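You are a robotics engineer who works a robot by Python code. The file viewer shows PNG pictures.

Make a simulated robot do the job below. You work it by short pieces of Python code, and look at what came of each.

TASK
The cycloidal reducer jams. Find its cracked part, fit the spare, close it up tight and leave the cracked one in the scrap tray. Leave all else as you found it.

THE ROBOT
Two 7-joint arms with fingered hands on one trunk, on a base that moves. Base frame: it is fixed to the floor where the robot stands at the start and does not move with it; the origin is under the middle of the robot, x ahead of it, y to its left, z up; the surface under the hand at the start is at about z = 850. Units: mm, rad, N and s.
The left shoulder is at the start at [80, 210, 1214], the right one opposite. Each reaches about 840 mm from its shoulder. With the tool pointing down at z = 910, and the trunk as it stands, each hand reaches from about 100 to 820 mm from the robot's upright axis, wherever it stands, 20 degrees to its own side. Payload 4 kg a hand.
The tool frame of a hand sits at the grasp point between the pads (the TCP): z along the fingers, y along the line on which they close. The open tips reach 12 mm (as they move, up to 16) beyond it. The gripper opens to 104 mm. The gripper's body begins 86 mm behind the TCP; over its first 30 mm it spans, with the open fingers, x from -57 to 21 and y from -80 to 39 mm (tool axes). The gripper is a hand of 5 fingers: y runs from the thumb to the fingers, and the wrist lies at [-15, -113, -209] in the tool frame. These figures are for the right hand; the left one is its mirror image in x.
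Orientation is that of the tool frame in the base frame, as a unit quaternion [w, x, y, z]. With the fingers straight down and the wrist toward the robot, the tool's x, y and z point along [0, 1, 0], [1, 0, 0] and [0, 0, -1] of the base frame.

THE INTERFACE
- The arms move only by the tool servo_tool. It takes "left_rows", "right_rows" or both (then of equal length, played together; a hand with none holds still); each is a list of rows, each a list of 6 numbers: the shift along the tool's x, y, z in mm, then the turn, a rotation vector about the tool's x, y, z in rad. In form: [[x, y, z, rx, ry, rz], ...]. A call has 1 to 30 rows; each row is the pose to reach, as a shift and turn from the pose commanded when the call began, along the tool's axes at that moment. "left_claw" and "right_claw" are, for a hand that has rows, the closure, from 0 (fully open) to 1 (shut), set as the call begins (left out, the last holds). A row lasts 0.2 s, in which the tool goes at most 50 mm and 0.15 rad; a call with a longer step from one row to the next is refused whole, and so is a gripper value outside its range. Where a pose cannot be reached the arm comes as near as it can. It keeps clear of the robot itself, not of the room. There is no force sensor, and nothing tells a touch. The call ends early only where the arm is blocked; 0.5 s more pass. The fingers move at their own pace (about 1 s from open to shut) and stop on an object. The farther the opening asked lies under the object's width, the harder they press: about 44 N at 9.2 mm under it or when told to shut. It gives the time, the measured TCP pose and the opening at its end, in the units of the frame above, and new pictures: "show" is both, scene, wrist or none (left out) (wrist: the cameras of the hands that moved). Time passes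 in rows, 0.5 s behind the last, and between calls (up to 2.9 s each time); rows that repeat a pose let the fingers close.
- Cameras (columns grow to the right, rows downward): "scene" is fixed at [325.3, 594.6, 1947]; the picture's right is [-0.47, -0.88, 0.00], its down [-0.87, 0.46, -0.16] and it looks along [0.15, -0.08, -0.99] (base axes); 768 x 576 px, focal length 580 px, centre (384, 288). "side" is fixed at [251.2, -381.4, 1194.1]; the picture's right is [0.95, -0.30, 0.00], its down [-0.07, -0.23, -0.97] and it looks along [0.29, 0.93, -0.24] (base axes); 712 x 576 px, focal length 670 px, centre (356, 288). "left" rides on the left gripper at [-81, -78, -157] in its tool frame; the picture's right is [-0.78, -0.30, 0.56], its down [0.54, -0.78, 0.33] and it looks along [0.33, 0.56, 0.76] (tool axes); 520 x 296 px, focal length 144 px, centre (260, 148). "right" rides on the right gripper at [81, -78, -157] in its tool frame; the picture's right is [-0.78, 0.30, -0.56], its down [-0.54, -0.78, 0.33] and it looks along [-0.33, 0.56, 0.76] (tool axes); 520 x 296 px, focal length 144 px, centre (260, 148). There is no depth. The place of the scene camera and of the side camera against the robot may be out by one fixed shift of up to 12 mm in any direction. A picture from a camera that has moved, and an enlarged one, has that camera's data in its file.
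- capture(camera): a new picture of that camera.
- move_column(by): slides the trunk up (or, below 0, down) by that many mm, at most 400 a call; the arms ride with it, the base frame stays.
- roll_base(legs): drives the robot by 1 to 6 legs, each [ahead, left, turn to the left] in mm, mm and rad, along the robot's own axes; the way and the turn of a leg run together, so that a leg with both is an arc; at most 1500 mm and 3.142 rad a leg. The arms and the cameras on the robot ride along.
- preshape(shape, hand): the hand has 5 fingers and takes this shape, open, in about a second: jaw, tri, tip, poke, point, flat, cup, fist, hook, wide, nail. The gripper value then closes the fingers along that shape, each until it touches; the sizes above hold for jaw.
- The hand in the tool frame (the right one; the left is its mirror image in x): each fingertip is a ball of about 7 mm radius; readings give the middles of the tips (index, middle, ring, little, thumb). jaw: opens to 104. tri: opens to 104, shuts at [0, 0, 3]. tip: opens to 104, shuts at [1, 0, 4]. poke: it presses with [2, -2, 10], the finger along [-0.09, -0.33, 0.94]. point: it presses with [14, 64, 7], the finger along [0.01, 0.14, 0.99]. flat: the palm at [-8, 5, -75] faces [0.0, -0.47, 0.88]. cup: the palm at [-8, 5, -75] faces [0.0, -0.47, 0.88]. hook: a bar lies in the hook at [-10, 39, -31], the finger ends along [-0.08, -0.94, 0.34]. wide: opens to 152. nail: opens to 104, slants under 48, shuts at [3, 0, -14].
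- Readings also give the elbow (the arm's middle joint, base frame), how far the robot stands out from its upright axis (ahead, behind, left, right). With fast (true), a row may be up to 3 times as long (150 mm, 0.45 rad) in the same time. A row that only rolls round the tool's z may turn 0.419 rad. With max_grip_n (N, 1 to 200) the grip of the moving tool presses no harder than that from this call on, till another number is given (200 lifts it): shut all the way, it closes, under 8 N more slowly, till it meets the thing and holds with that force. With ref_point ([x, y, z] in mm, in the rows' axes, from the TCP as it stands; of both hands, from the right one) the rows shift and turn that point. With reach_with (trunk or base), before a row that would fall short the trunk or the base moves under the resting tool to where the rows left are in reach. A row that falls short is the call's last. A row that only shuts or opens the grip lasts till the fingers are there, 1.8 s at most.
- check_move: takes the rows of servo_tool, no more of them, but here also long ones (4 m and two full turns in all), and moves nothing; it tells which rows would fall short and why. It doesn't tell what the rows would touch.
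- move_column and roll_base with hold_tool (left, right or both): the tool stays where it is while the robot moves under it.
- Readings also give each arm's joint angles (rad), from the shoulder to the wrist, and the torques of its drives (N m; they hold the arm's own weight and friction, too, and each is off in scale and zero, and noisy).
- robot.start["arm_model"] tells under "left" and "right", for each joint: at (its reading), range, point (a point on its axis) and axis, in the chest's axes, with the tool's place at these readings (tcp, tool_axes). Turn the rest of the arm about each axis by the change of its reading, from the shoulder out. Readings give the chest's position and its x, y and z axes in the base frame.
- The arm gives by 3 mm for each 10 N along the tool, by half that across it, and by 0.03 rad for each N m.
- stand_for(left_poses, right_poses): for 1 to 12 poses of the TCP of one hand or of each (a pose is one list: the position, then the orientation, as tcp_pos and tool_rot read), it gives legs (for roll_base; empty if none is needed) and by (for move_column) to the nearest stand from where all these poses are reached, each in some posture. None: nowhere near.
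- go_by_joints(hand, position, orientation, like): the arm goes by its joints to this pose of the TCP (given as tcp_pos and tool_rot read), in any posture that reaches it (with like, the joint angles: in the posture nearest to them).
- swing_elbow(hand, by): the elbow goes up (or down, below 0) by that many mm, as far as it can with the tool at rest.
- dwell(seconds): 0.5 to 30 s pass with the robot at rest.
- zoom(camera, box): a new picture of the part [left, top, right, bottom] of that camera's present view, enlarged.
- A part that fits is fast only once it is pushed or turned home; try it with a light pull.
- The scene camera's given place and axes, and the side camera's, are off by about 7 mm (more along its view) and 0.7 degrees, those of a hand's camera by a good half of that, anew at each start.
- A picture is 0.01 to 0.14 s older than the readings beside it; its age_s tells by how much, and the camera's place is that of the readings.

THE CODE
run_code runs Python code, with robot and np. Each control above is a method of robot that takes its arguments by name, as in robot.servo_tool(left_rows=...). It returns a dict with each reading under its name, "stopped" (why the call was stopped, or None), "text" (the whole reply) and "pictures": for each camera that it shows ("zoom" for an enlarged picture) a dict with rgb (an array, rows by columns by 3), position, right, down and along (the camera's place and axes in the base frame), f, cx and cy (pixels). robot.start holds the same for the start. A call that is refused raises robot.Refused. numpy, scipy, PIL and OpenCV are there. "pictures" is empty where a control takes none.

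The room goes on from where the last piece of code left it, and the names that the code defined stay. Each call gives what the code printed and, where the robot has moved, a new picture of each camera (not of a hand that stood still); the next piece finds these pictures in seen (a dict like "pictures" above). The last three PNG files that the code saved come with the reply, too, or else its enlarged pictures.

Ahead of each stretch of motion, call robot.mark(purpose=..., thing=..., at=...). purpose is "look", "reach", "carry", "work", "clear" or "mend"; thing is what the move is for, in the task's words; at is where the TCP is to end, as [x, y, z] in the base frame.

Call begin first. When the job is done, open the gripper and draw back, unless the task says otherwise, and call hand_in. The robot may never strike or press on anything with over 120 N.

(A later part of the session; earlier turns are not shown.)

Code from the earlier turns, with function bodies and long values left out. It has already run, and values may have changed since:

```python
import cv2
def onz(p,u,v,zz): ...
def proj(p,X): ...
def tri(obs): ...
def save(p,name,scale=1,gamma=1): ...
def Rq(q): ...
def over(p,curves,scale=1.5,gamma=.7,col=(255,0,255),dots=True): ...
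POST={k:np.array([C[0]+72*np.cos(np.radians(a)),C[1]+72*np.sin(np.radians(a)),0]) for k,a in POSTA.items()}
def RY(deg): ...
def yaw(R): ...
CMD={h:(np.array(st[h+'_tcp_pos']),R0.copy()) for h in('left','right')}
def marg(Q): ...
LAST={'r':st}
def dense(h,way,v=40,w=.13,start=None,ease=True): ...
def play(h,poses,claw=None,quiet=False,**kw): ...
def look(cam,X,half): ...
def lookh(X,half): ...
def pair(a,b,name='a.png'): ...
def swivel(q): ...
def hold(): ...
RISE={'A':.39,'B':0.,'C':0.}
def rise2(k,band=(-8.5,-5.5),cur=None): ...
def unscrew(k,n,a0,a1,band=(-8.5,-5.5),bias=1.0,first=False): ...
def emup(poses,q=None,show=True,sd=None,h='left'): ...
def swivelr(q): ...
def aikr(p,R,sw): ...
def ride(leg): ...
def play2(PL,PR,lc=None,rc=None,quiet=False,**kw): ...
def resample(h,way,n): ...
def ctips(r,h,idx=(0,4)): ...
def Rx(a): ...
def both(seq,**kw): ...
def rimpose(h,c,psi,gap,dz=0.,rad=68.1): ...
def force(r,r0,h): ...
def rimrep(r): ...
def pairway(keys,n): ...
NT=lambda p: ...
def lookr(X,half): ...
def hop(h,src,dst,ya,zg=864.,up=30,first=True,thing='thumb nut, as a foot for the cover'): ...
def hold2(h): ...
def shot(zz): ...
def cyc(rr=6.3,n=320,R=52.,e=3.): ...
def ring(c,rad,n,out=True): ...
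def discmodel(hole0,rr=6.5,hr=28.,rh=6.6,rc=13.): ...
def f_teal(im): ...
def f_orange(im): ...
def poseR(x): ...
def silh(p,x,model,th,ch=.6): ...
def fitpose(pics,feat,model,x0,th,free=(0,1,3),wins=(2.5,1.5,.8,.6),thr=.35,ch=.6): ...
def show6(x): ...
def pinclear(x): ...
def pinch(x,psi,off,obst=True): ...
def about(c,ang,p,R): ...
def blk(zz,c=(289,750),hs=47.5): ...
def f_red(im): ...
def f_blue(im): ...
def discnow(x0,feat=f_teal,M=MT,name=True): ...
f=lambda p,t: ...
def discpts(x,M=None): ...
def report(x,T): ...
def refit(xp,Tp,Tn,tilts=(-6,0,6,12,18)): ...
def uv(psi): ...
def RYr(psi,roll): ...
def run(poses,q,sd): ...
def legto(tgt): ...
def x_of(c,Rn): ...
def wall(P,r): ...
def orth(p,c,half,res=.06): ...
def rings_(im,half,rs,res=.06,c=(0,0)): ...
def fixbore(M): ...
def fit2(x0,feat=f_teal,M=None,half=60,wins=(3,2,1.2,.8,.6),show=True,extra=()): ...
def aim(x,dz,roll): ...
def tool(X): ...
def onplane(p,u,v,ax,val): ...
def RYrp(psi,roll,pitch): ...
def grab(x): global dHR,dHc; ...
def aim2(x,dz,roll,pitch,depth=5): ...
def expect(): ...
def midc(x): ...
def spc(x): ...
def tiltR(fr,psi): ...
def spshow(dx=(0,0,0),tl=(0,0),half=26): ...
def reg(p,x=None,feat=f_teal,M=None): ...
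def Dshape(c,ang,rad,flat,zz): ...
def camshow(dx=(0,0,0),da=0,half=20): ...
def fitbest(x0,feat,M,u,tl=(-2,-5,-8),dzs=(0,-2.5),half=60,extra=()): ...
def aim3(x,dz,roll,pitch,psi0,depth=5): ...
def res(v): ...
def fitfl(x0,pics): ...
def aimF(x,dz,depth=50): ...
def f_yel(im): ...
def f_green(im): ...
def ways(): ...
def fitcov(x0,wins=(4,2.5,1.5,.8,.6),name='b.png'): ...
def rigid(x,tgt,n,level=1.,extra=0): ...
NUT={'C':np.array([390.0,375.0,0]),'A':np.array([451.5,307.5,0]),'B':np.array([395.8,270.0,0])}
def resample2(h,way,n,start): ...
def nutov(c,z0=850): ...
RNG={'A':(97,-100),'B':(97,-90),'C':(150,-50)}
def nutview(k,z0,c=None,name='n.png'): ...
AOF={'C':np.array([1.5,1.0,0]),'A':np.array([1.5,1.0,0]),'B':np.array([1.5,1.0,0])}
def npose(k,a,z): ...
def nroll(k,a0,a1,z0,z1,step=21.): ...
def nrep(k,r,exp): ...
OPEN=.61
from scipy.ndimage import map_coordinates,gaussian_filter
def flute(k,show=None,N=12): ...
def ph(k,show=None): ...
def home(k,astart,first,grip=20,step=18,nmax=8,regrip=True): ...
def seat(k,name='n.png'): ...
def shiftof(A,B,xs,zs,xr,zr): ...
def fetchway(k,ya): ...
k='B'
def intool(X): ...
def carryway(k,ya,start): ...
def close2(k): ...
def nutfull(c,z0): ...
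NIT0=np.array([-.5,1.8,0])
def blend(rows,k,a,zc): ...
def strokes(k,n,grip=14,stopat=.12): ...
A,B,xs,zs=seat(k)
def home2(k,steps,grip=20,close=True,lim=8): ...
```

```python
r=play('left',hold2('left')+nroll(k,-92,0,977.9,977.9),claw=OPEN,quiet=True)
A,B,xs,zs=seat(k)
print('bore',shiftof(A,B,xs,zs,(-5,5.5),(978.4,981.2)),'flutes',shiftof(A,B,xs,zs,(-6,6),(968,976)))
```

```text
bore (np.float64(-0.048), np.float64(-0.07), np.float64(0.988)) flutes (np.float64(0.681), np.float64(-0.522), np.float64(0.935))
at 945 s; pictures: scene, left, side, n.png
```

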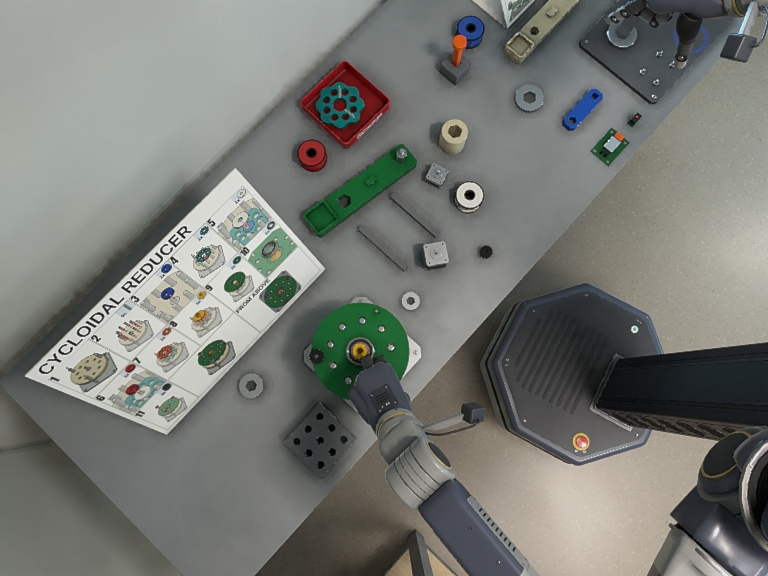

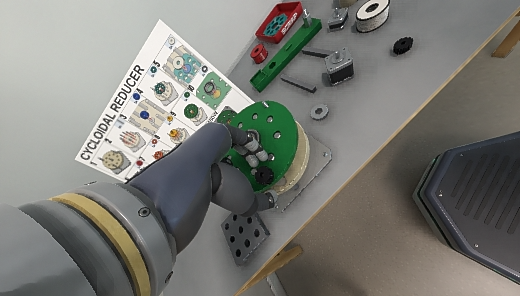

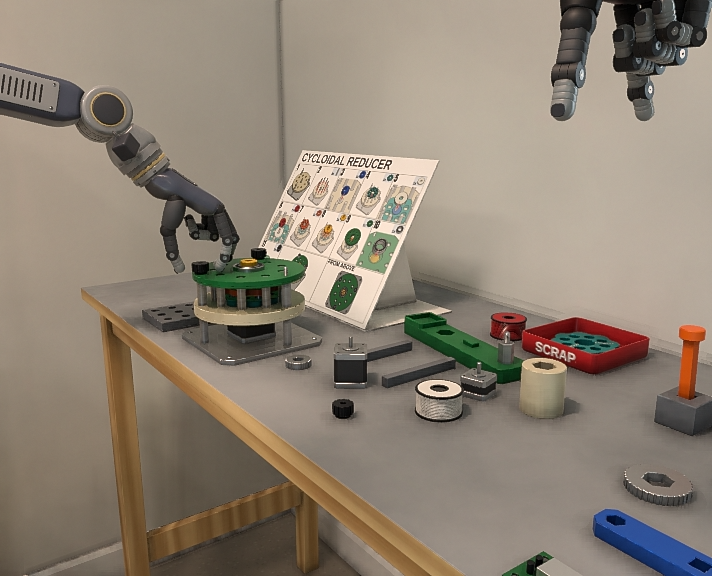

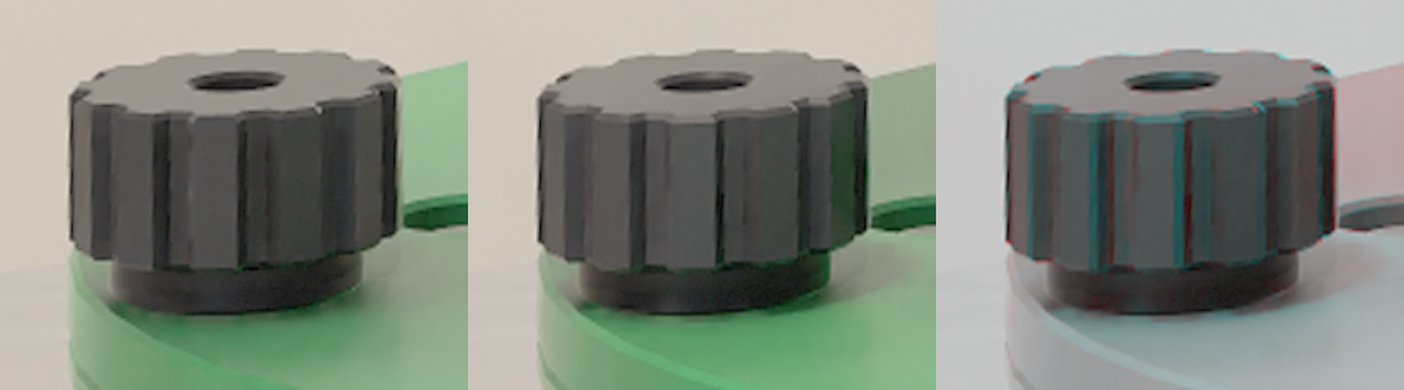

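```python
print(k,CMD['left'][0],yaw(CMD['left'][1]),RISE,LAST['r']['t'],LAST['r']['left_tcp_pos'],LAST['r']['left_width'])
A,B,xs,zs=seat(k);print('bore',shiftof(A,B,xs,zs,(-5,5.5),(978.4,981.2)))
```

```text
B [321.06 596.19 977.9 ] 0.0 {'A': 6.5, 'B': 0.1, 'C': 0.0} 945.1 [321.4, 594.7, 977.2] 40.8
bore (np.float64(-0.046), np.float64(-0.07), np.float64(0.988))
at 947 s; pictures: n.png
```

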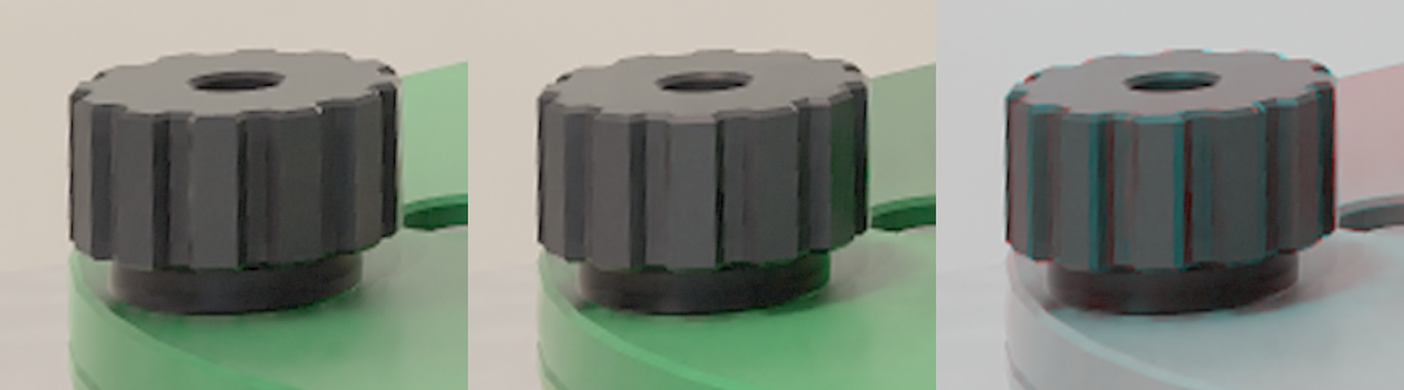

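```python
def sidephase(k):
    d=look('side',POST[k]+[0,0,972],24);v=d['position']-POST[k];b=np.arctan2(v[1],v[0])
    an=np.arange(-70,70.1,.5);X=POST[k]+np.stack([12*np.cos(b+np.radians(an)),12*np.sin(b+np.radians(an)),0*an],1)
    g=np.log(d['rgb'].mean(2)+6.);pr=np.stack([map_coordinates(g,(proj(d,X+[0,0,z])-.5).T[::-1],order=1) for z in np.arange(980.5,966,-.25)])
    return an,pr,d
def prsave(L,name='p.png'):
    T=[np.clip((p-2)/2.6*255,0,255).astype(np.uint8) for p in L];T=[cv2.resize(t,None,fx=3,fy=1.5) for t in T]
    im=np.vstack(T);im=np.stack([im]*3,-1);im[:,::180]=(255,0,255);save(im,name)
an,p0,_=sidephase(k);L=[p0]
r=play('left',hold2('left'),claw=1,max_grip_n=19,quiet=True);L.append(sidephase(k)[1]);a=0
print(np.array(r['left_fingertips'])[[0,1,4],:2].ravel(),r['left_joint torques'][4:],yaw(Rq(r['left_tool_rot'])))
for i in range(2):
    r=play('left',nroll(k,a,a-12,977.9,977.9,step=12),quiet=True);a-=12;L.append(sidephase(k)[1])
    print(a,r['left_width'],np.array(r['left_fingertips'])[[0,1,4],:2].ravel(),r['left_joint torques'][4:],yaw(Rq(r['left_tool_rot']))-a)
prsave(L);A,B,xs,zs=seat(k);print('bore',shiftof(A,B,xs,zs,(-5,5.5),(978.4,981.2)))
```

```text
[ -8.6  15.2   7.9  15.4  -0.6 -16.8] [0.1, 0.55, -0.08] -0.08098325867211674
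-12 17.6 [ -8.6  15.4   7.9  15.4  -3.2 -16.1] [0.17, 0.33, -0.12] 0.14320558974973707
-24 17.4 [ -7.7  15.3   7.9  15.4  -2.  -15.8] [0.22, 0.36, -0.24] 0.33167101402163013
bore (np.float64(-0.041), np.float64(-0.18), np.float64(0.983))
at 954 s; pictures: scene, left, side, p.png, n.png
```

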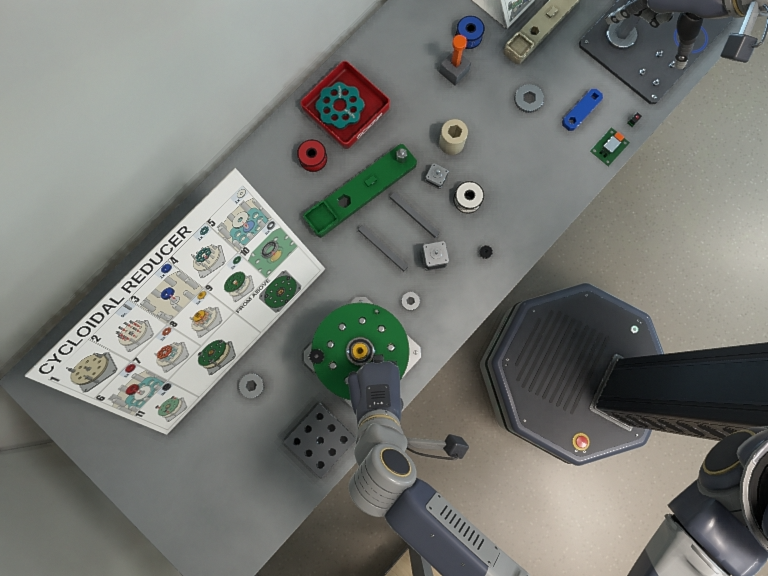

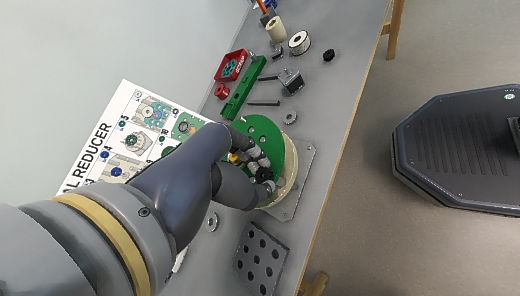

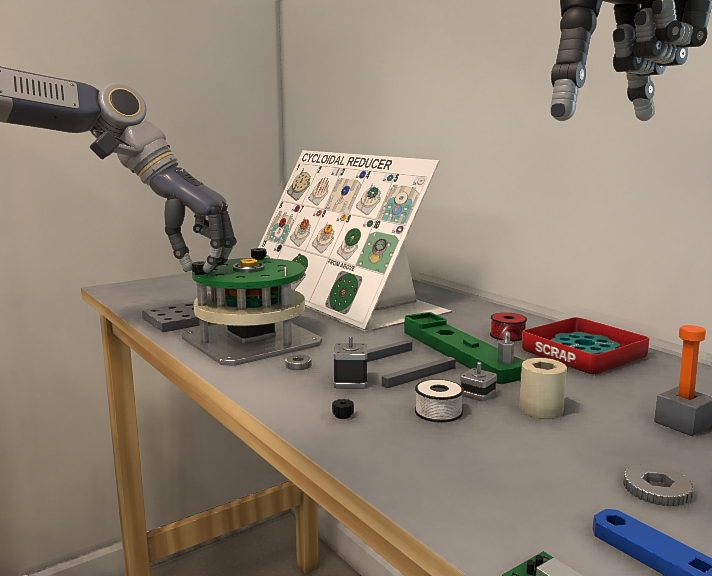

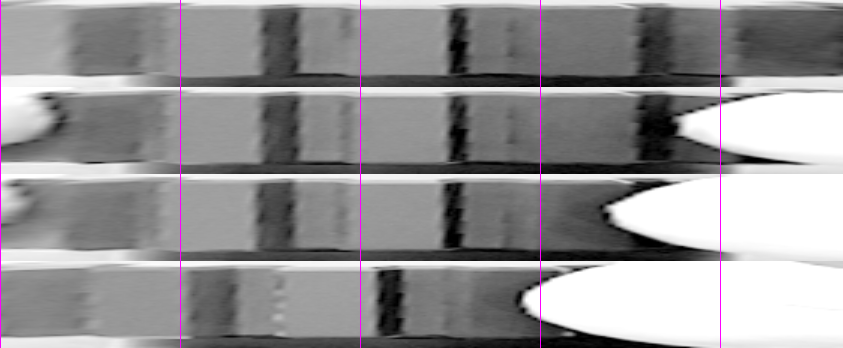

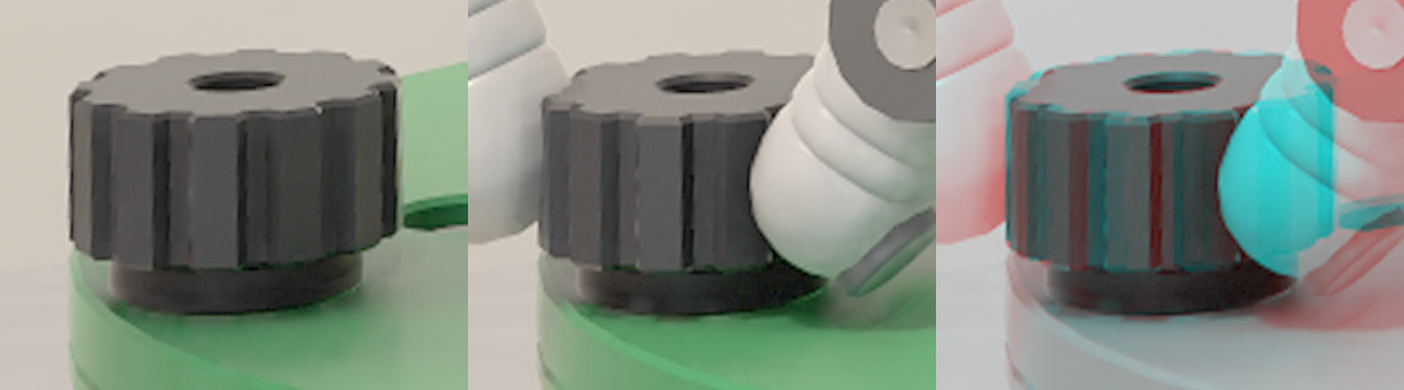

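```python
L=L[-1:];hs=[lookh(POST[k]+[0,0,977],17)]
for i in range(2):
    r=play('left',nroll(k,a,a-12,977.9,977.9,step=12),quiet=True);a-=12;L.append(sidephase(k)[1]);hs.append(lookh(POST[k]+[0,0,977],17))
    print(a,r['left_width'],np.array(r['left_fingertips'])[[0,1,4],:2].ravel(),r['left_joint torques'][4:],yaw(Rq(r['left_tool_rot']))-a)
    if r['left_width']<12:break
prsave(L);save(np.hstack([over(h,[],1,gamma=.45)[:,110:410] for h in hs]),'h.png');A,B,xs,zs=seat(k)
```

```text
-36 18.0 [ -9.3  15.1   9.   13.6   1.1 -16.6] [0.44, 0.45, -0.38] 0.5134774932712318
-48 17.9 [ -9.8  13.9   9.   13.6   1.1 -16.6] [1.11, 0.14, -0.33] 0.7084695251146869
at 959 s; pictures: scene, left, side, p.png, h.png, n.png
```

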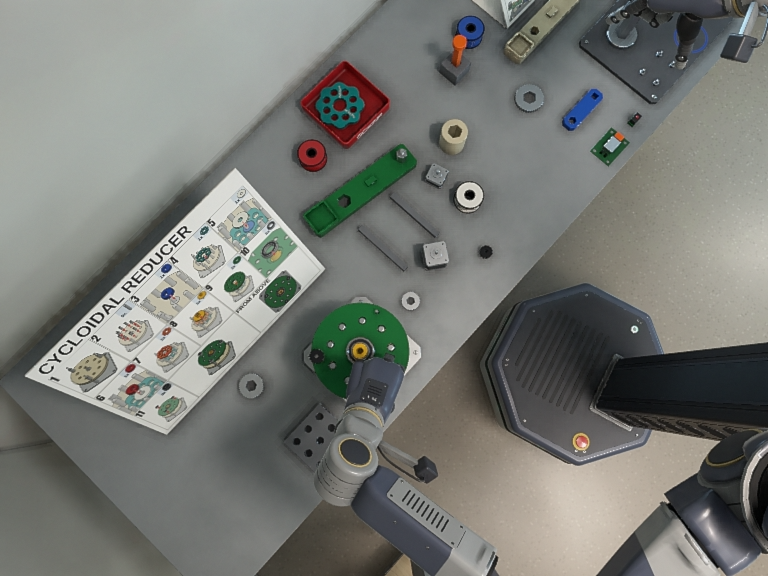

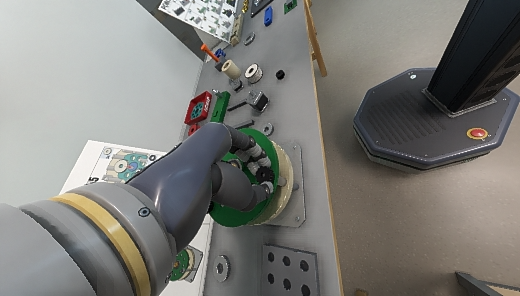

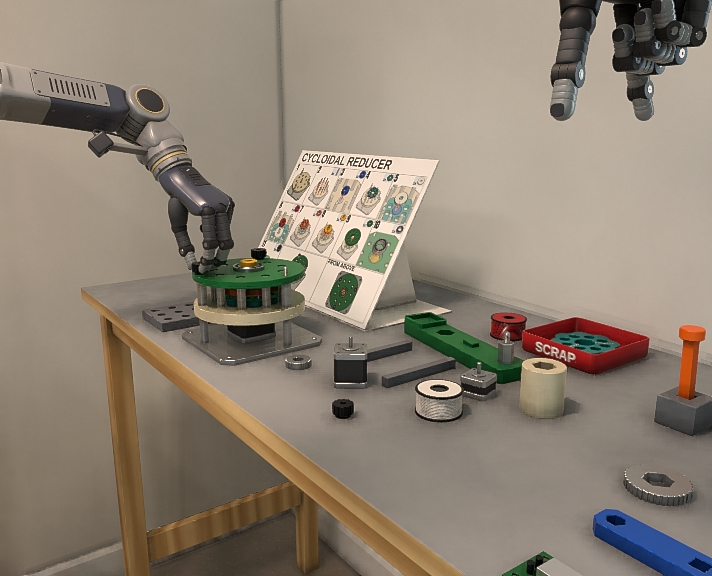

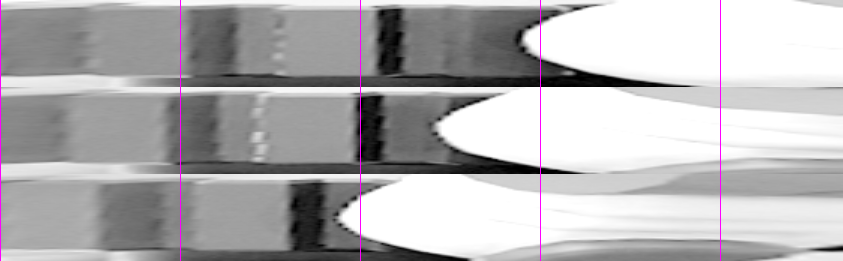

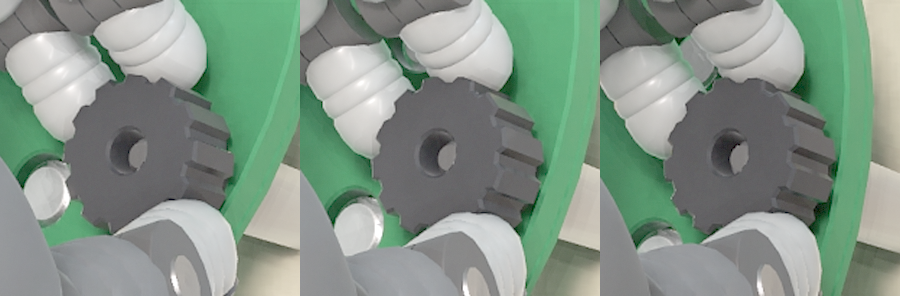

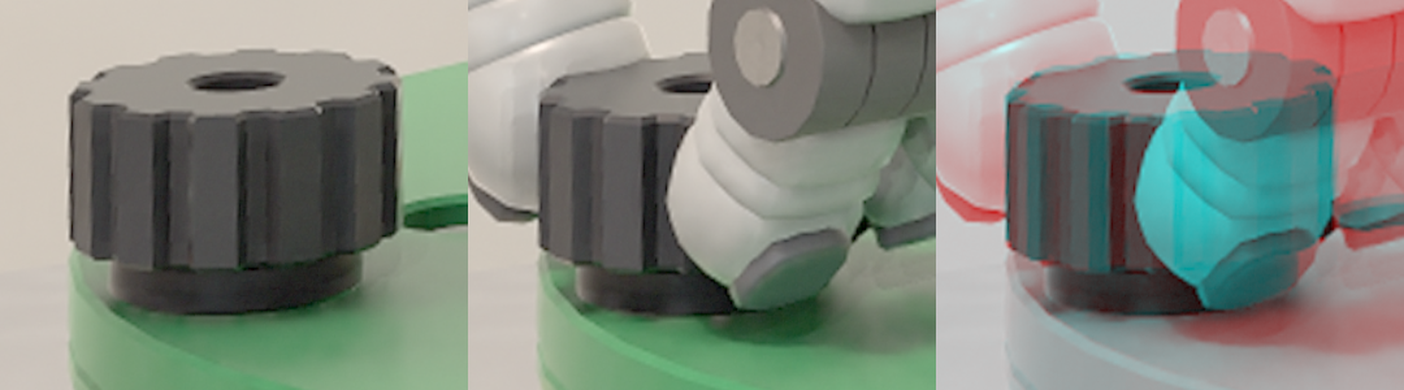

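```python
robot.mark(purpose='clear',thing='thumb nut of the reducer',at=list(map(float,POST[k]+[0,0,1008])))
pH,RH=CMD['left'];w=dense('left',[(pH+[0,0,14],RH),(pH+[2,-4,30],RY(-40))],v=[8,14])
r=play('left',hold2('left')+w,claw=.57,quiet=True)
prsave([p0,L[-1],sidephase(k)[1]]);A,B,xs,zs=seat(k);print('bore',shiftof(A,B,xs,zs,(-5,5.5),(978.4,981.2)),'flutes',shiftof(A,B,xs,zs,(-6,6),(968,976)))
A,B,xs,zs=seat('C','c.png');print('C bore',shiftof(A,B,xs,zs,(-5,5.5),(978.4,981.2)),'flutes',shiftof(A,B,xs,zs,(-6,6),(968,976)))
```

```text
bore (np.float64(-0.009), np.float64(-0.07), np.float64(0.989)) flutes (np.float64(1.76), np.float64(-0.05), np.float64(0.908))
C bore (np.float64(0.04), np.float64(-0.015), np.float64(0.997)) flutes (np.float64(1.042), np.float64(0.795), np.float64(0.918))
at 964 s; pictures: scene, left, side, p.png, n.png, c.png
```

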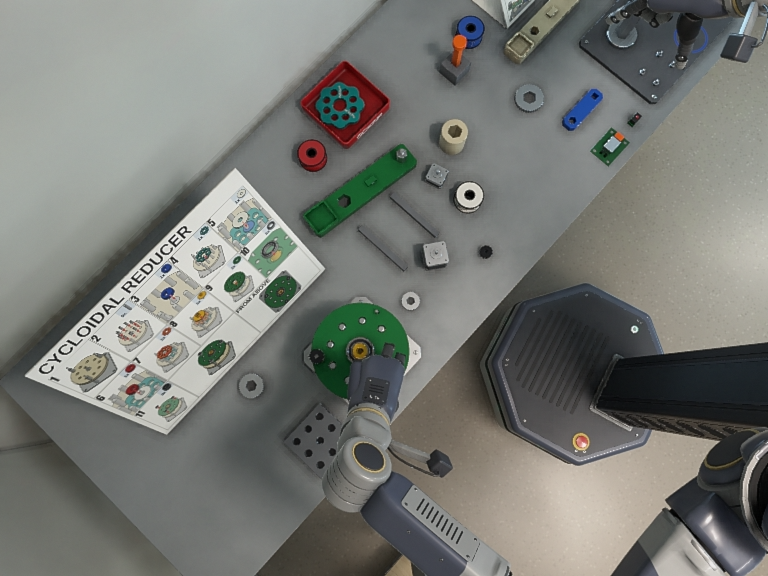

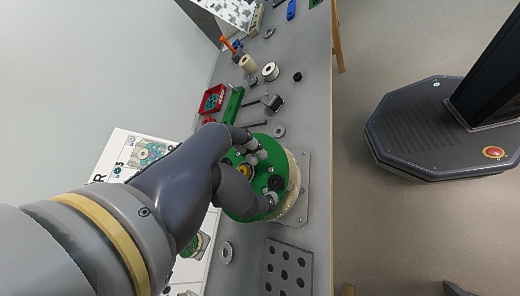

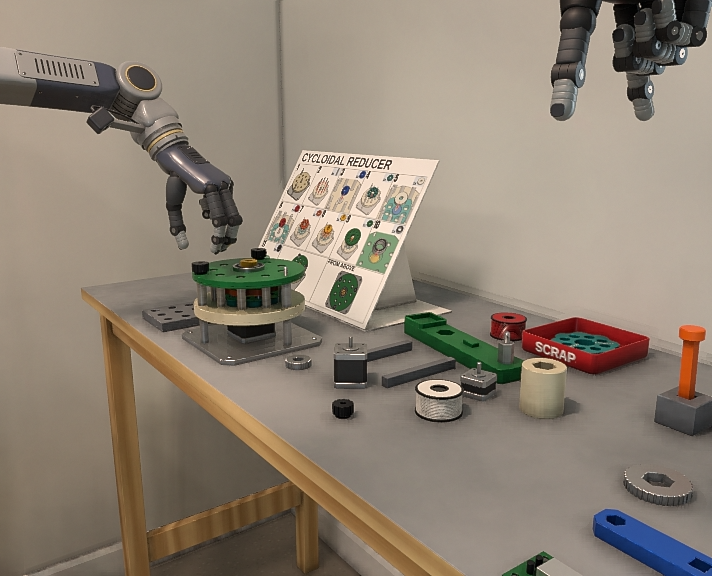

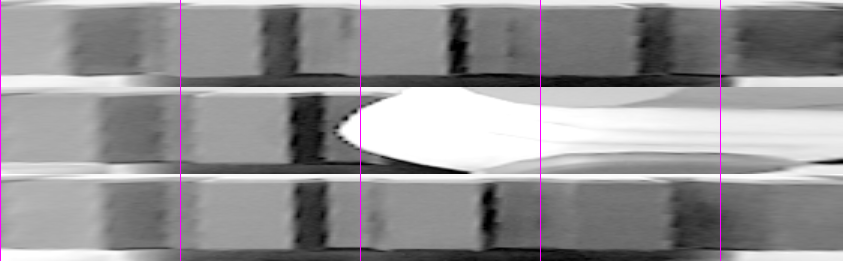

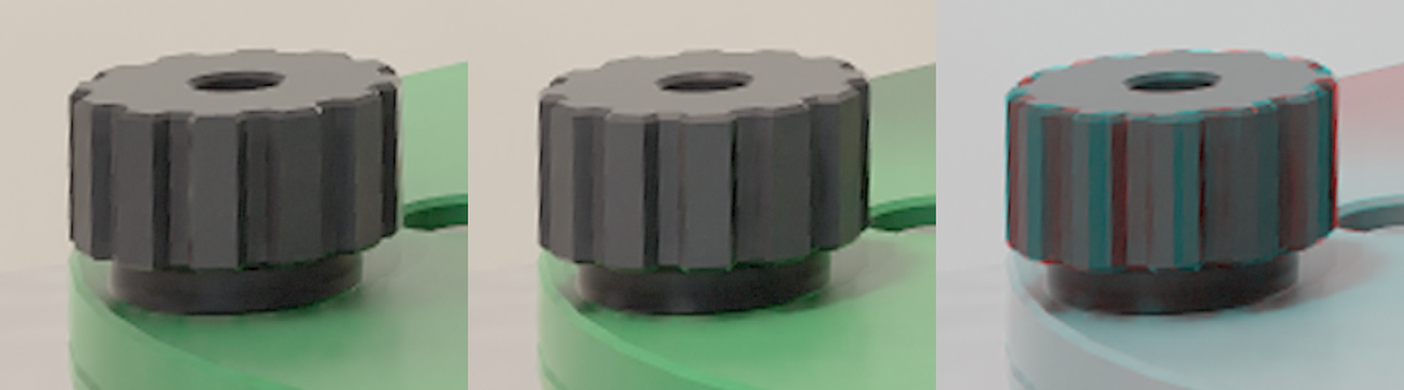

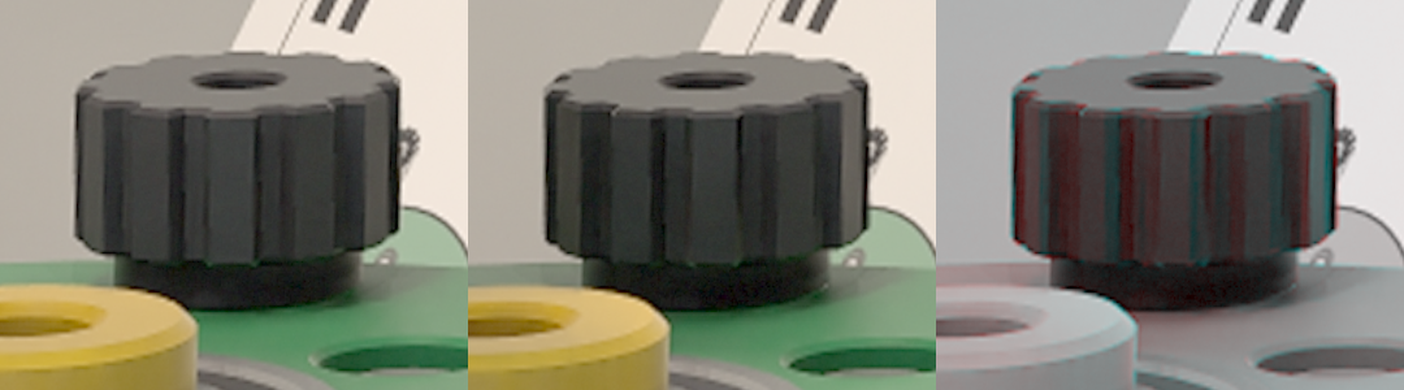

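```python
k='A';ya=45;NA=NUT['A'].copy();NUT[k]=NA+RY(ya)@np.array([0,-2.8,0])
w1=fetchway(k,ya);w1[-1]=(w1[-1][0]+[0,0,.4],w1[-1][1]);q=emup(w1);w2=carryway(k,ya,w1[-1]);q=emup(w2,q);q=emup(nroll(k,97,-100,981,980),q);q=emup(nroll(k,-100,97,981,980),q)
for p,R in w1: print(p.round(),round(yaw(R)),end='; ')
```

```text
left rows 16 ok True min margin 0.49 (j6 row 11) min|q6| 0.64 end [ 0.23  0.93 -1.83  1.55  0.27 -1.47  1.8 ] sw 70 elbow [ 189.  478. 1128.]
left rows 15 ok True min margin 0.15 (j6 row 12) min|q6| 1.48 end [ 0.47  1.17 -1.45  1.37  0.55 -1.84  1.89] sw 70 elbow [ 155.  539. 1185.]
left rows 11 ok True min margin 0.19 (j6 row 10) min|q6| 0.78 end [ 0.28  1.37 -1.56  0.3   1.98 -1.82 -2.28] sw 87 elbow [ 212.  525. 1244.]
left rows 11 ok True min margin 0.29 (j6 row 0) min|q6| 0.62 end [ 0.47  1.31 -1.67  1.35  0.77 -1.71  2.03] sw 85 elbow [ 163.  552. 1230.]
[ 329.  581. 1008.] -35; [ 338.  561. 1008.] -28; [ 347.  541. 1008.] -20; [ 356.  521. 1008.] -13; [ 364.  501. 1008.] -5; [ 373.  481. 1008.] 3; [ 384.  456. 1000.] 10; [398. 425. 982.] 17; [411. 394. 965.] 25; [425. 363. 947.] 32; [438. 332. 930.] 39; [445. 316. 907.] 43; [450. 306. 885.] 45; [450. 306. 876.] 45; [450. 306. 867.] 45; [450. 306. 864.] 45;
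at 964 s; pictures: none, as the robot has not moved
```

```python
robot.mark(purpose='reach',thing='thumb nut of the reducer',at=list(map(float,w1[-1][0])))
r=play('left',w1,claw=.57);print(r['left_fingertips'],swivel(np.array(r['left_joint angles'])))
d=look('side',NA+[0,0,864],26);h=lookh(NA+[0,0,864],24)
pair(over(d,nutov(NA),1,gamma=.6),over(h,nutov(NA),1.5,gamma=.6),'n.png')
```

```text
t=968.0 left tcp [451.  305.9 863.8] yaw 45.2 err [ 1.48  0.38 -0.6 ] rot err deg [ 0.06 -0.15  0.23] w 46.0 stopped None
[[-8.8, 29.0, 4.8], [7.3, 30.8, 3.3], [24.7, -7.4, -56.2], [36.3, -7.9, -62.3], [-0.5, -31.4, 2.6]] 66.95515766798692
at 968 s; pictures: scene, left, side, n.png
```

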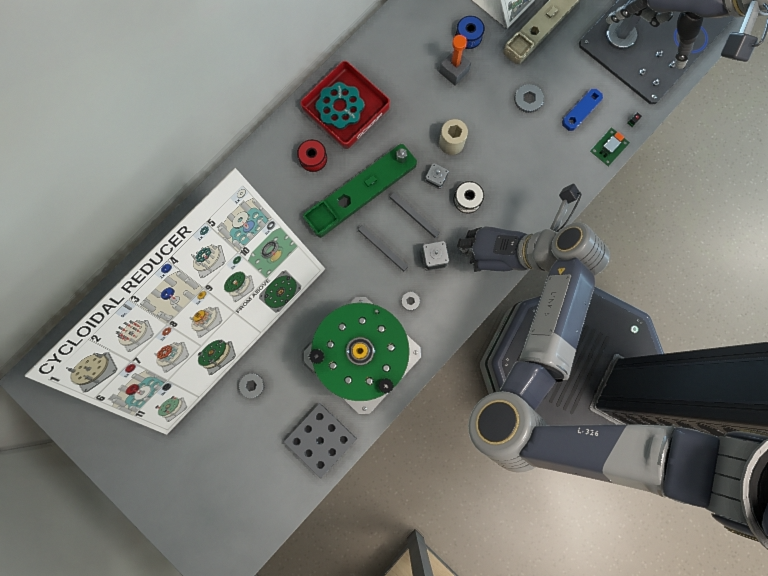

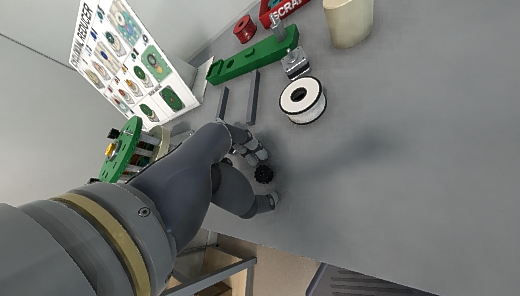

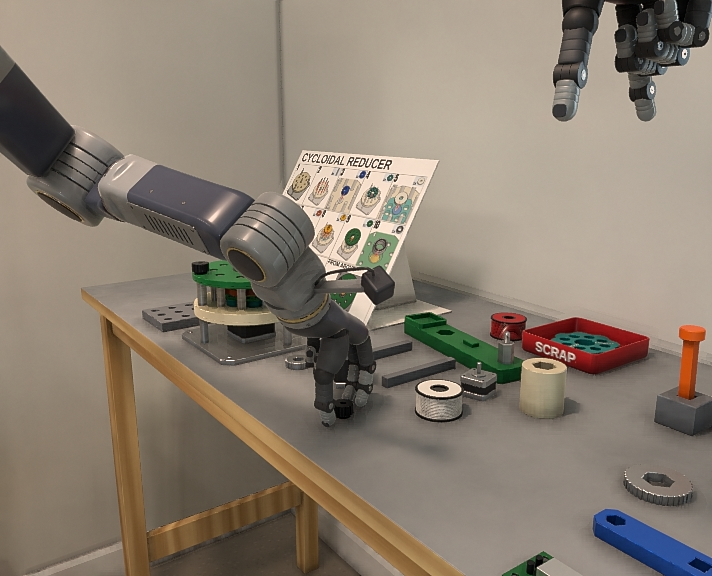

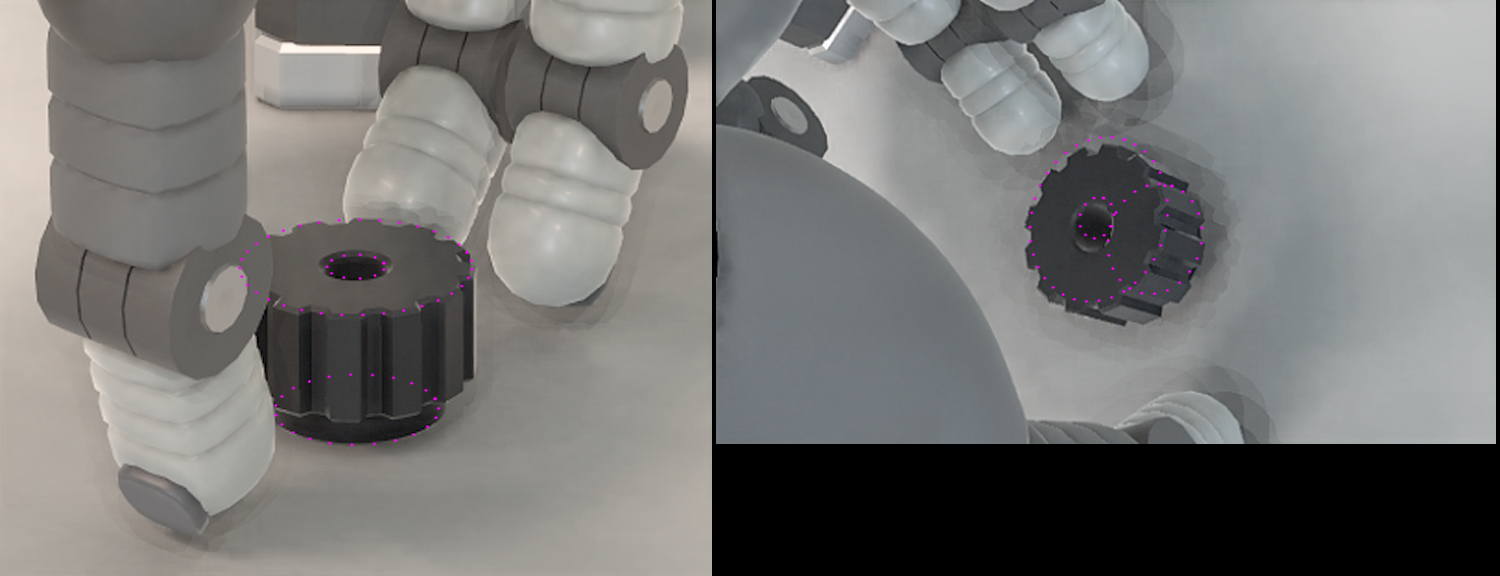

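```python
r=play('left',hold2('left'),claw=1,max_grip_n=12);print(r['left_fingertips'])
assert r['left_width']>14
NIT=NIT0.copy();AOF[k]=np.array([2.,.3,0]);w2=carryway(k,ya,CMD['left'])
robot.mark(purpose='carry',thing='thumb nut of the reducer',at=list(map(float,POST[k]+[0,0,982])))
r=play('left',w2);print(r['left_fingertips'],r['left_joint angles'],swivel(np.array(r['left_joint angles'])))
h,d=close2(k)
```

```text
t=972.5 left tcp [451.4 306.1 863.6] yaw 45.2 err [ 1.88  0.58 -0.8 ] rot err deg [ 0.11 -0.04  0.23] w 17.4 stopped None
[[-9.2, 13.7, 4.1], [8.7, 16.2, 3.3], [25.2, -7.7, -59.1], [34.6, -8.1, -65.0], [-0.3, -18.1, 2.1]]
t=976.1 left tcp [438.3 547.9 994.2] yaw 97.1 err [-0.41 -1.3   0.7 ] rot err deg [ 0.01 -0.23  0.11] w 17.9 stopped None
[[-9.3, 12.8, 3.9], [9.6, 15.2, 3.3], [24.8, -4.1, -65.3], [37.1, -5.9, -71.3], [0.2, -16.6, 1.3]] [0.468, 1.133, -1.395, 1.382, 0.489, -1.871, 1.861] 66.38809613915137
at 976 s; pictures: scene, left, side, h.png, d.png
```

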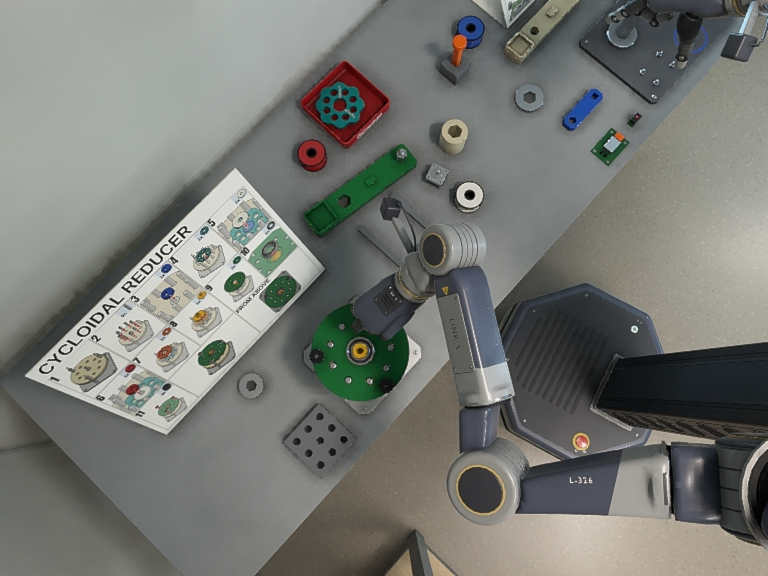

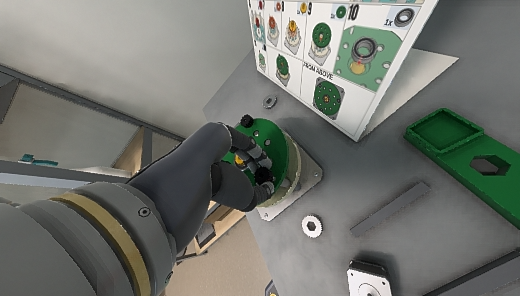

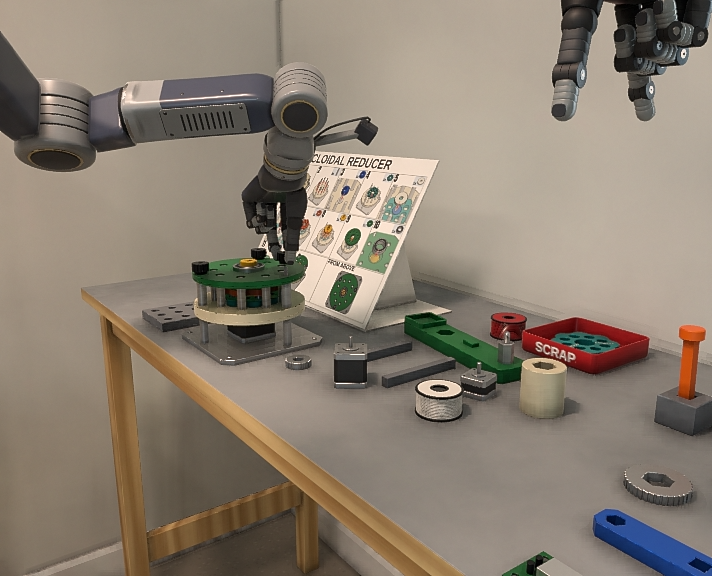

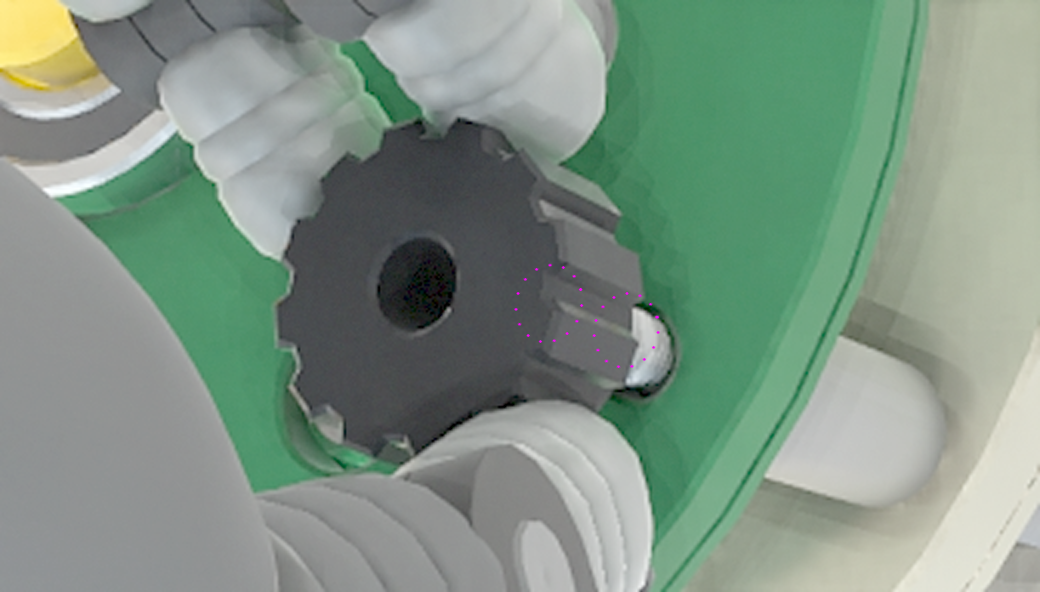

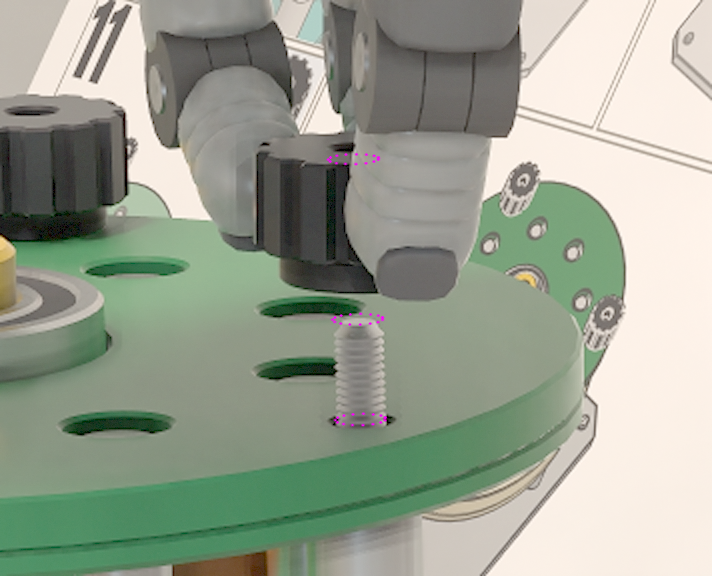

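```python
Xn,e=tri([(h,416/2,284/2),(d,358,147)]);Xs,e2=tri([(h,635/2,352/2),(d,361,420)])
print(Xn,e,Xs,e2,Xn-Xs)
print('hand only',onz(h,416/2,284/2,996.9)-onz(h,635/2,352/2,963.7), intool(onz(h,416/2,284/2,996.9)))
c=POST[k]+(Xn-Xs)*[1,1,0];z0=980.9
pair(over(d,nutfull(c,z0),1,gamma=.5),over(h,nutfull(Xn,z0),1.5,gamma=.5),'n.png')
```

```text
[437.4  548.07 997.21] [np.float64(0.43858242246970774), np.float64(0.43858242246952367)] [436.98 548.86 963.88] [np.float64(0.35444110840660603), np.float64(0.3544411084063252)] [ 0.42 -0.79 33.33]
hand only [ 0.44 -0.78 33.2 ] [ 0.56  0.15 -2.7 ]
at 976 s; pictures: n.png
```

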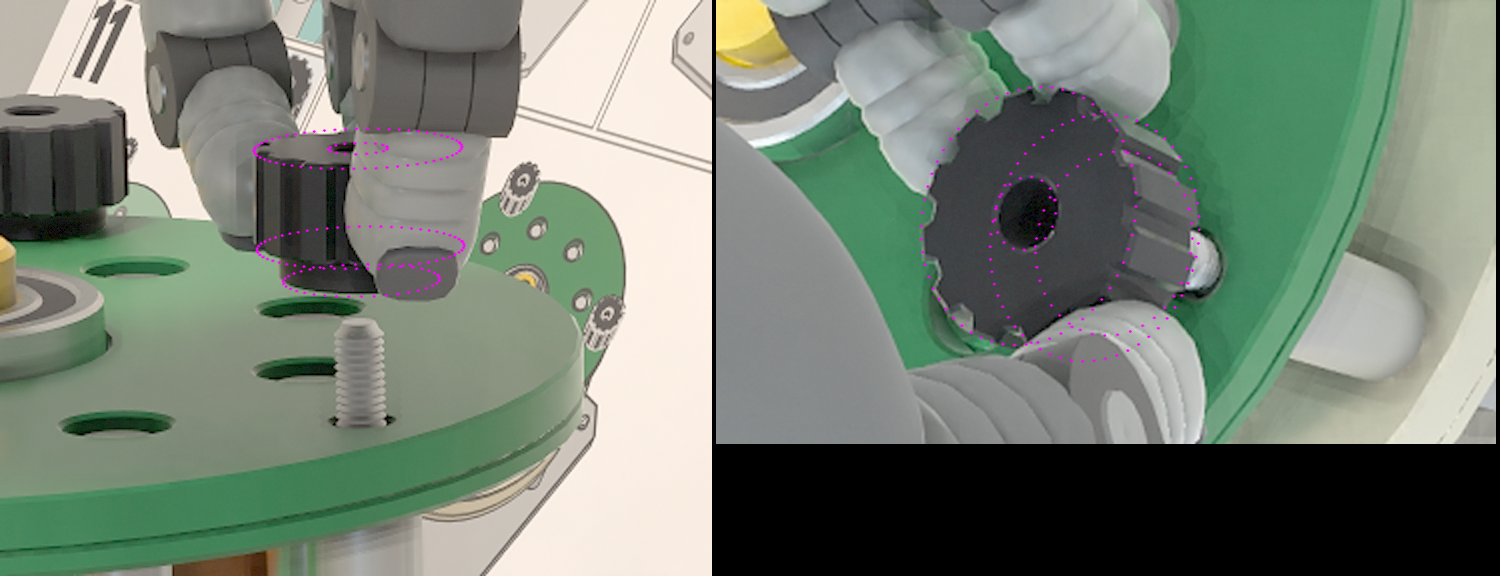

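```python
tgt=CMD['left'][0]+[-.3,.7,0];NIT=np.array([-.5,.6,0]);AOF[k]=(tgt-POST[k]+RY(97)@NIT)*[1,1,0];print(AOF[k]);r0=LAST['r']
r=play('left',[npose(k,97,z) for z in(992.5,990,987,984,981.7,980.1)]);print(r['left_fingertips'],force(r,r0,'left'))
d,h=nutview(k,967.8)
RISE[k]=3.5;print(rise2(k)[:2])
```

```text
[ 1.85 -0.19  0.  ]
t=980.0 left tcp [439.6 550.4 979.6] yaw 97.1 err [ 1.19  0.5  -0.5 ] rot err deg [ 0.01 -0.23  0.11] w 17.2 stopped None
[[-9.7, 13.3, 4.5], [9.6, 15.2, 3.3], [24.8, -4.1, -65.3], [37.1, -5.9, -71.3], [-0.3, -16.8, 3.5]] [-0.61 -2.13 -1.72]
(4.0, 1.8)
at 981 s; pictures: scene, left, side, n.png
```

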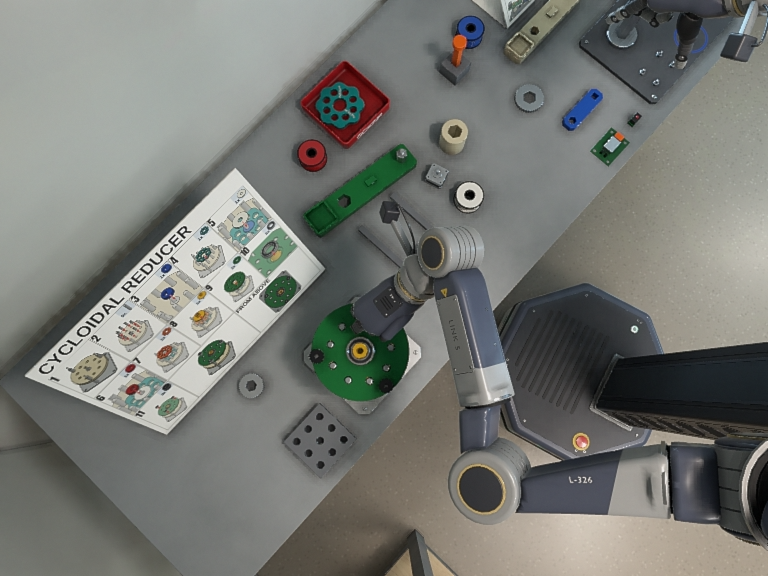

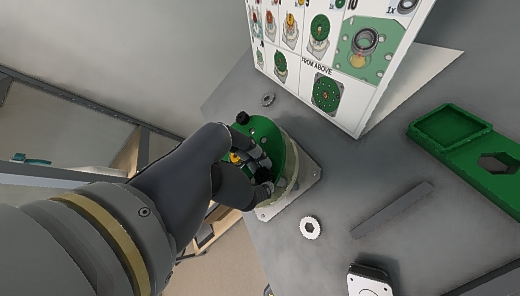

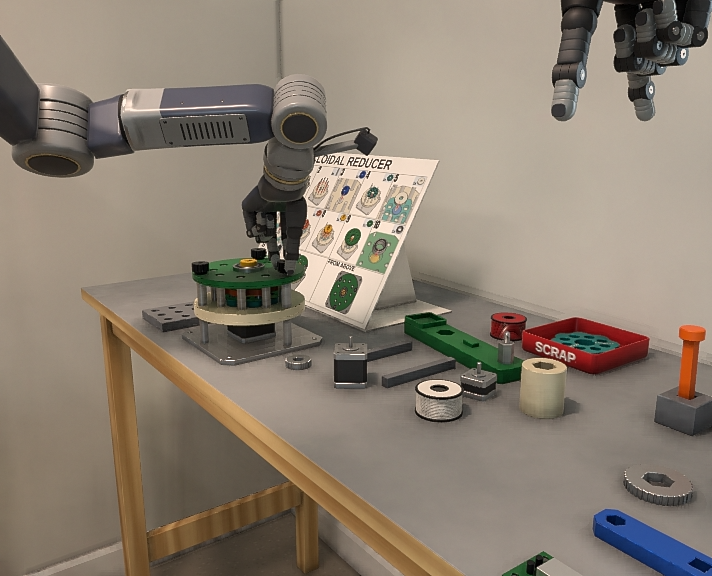

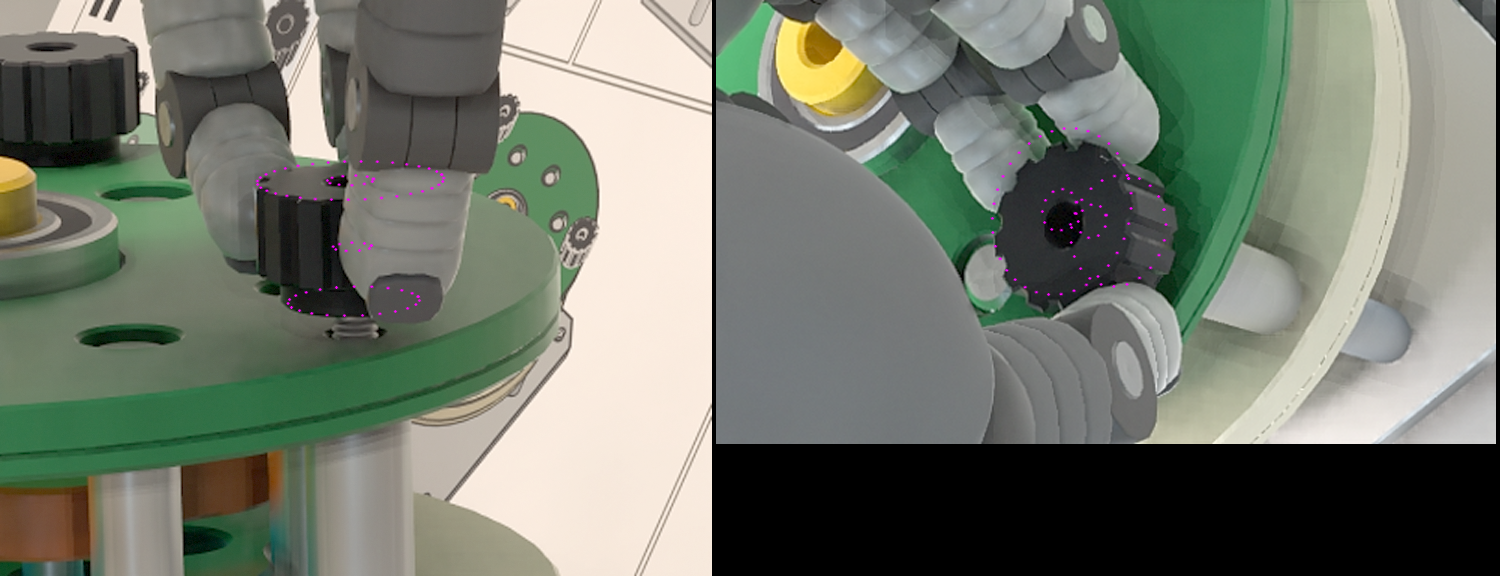

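```python
robot.mark(purpose='work',thing='thumb nut of the reducer',at=list(map(float,POST[k]+[0,0,977.8])))
RNG['A']=(97,-102);a0,a1=RNG[k];w=nroll(k,a0,a1,979.9,979.2);emup(w)
r=play('left',w,quiet=True);RISE[k]=4.08-(a0-a1)/360;q=np.array(r['left_joint angles']);print(swivel(q),marg(q),r['left_width'])
NIT=np.array([-.5,1.5,0]);AOF[k]=np.array([1.8,.3,0])
r=strokes(k,3);d,h=nutview(k,963.7+RISE[k])
```

```text
left rows 11 ok True min margin 0.18 (j6 row 10) min|q6| 0.82 end [ 0.28  1.36 -1.54  0.31  1.95 -1.83 -2.3 ] sw 86 elbow [ 214.  525. 1242.]
85.68289917358355 0.18313000000000001 18.5
t=988.1 rise 3.71 (exp 3.53, edge 2.1) sw 75 marg 0.22 w 40.6 yawerr 0.22 err [-0.67  0.3  -0.33] tq [-0.92, -0.28, 0.01] [ -7.9  27.    8.7  26.7   0.3 -28.3]
   end: sw 87 marg 0.19 w 18.3 [ -8.7  16.    8.4  15.2  -1.8 -16.3]
t=996.9 rise 3.39 (exp 2.97, edge 1.6) sw 78 marg 0.23 w 38.9 yawerr 0.57 err [-0.67  0.6   0.33] tq [-0.81, -0.37, -0.1] [ -9.1  27.3   8.8  26.4   0.3 -28.4]
   end: sw 88 marg 0.19 w 16.7 [ -9.1  16.3   8.6  14.9  -2.3 -15.3]
t=1004.9 rise 2.57 (exp 2.42, edge 2.1) sw 80 marg 0.24 w 41.6 yawerr 0.22 err [ 0.03 -1.1   0.08] tq [-0.69, -0.39, -0.03] [ -7.8  26.8   8.8  26.9  -0.4 -28.1]
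   end: sw 89 marg 0.19 w 16.9 [-10.6  15.3  10.1  16.2  -0.5 -15.6]
at 1010 s; pictures: scene, left, side, n.png
```

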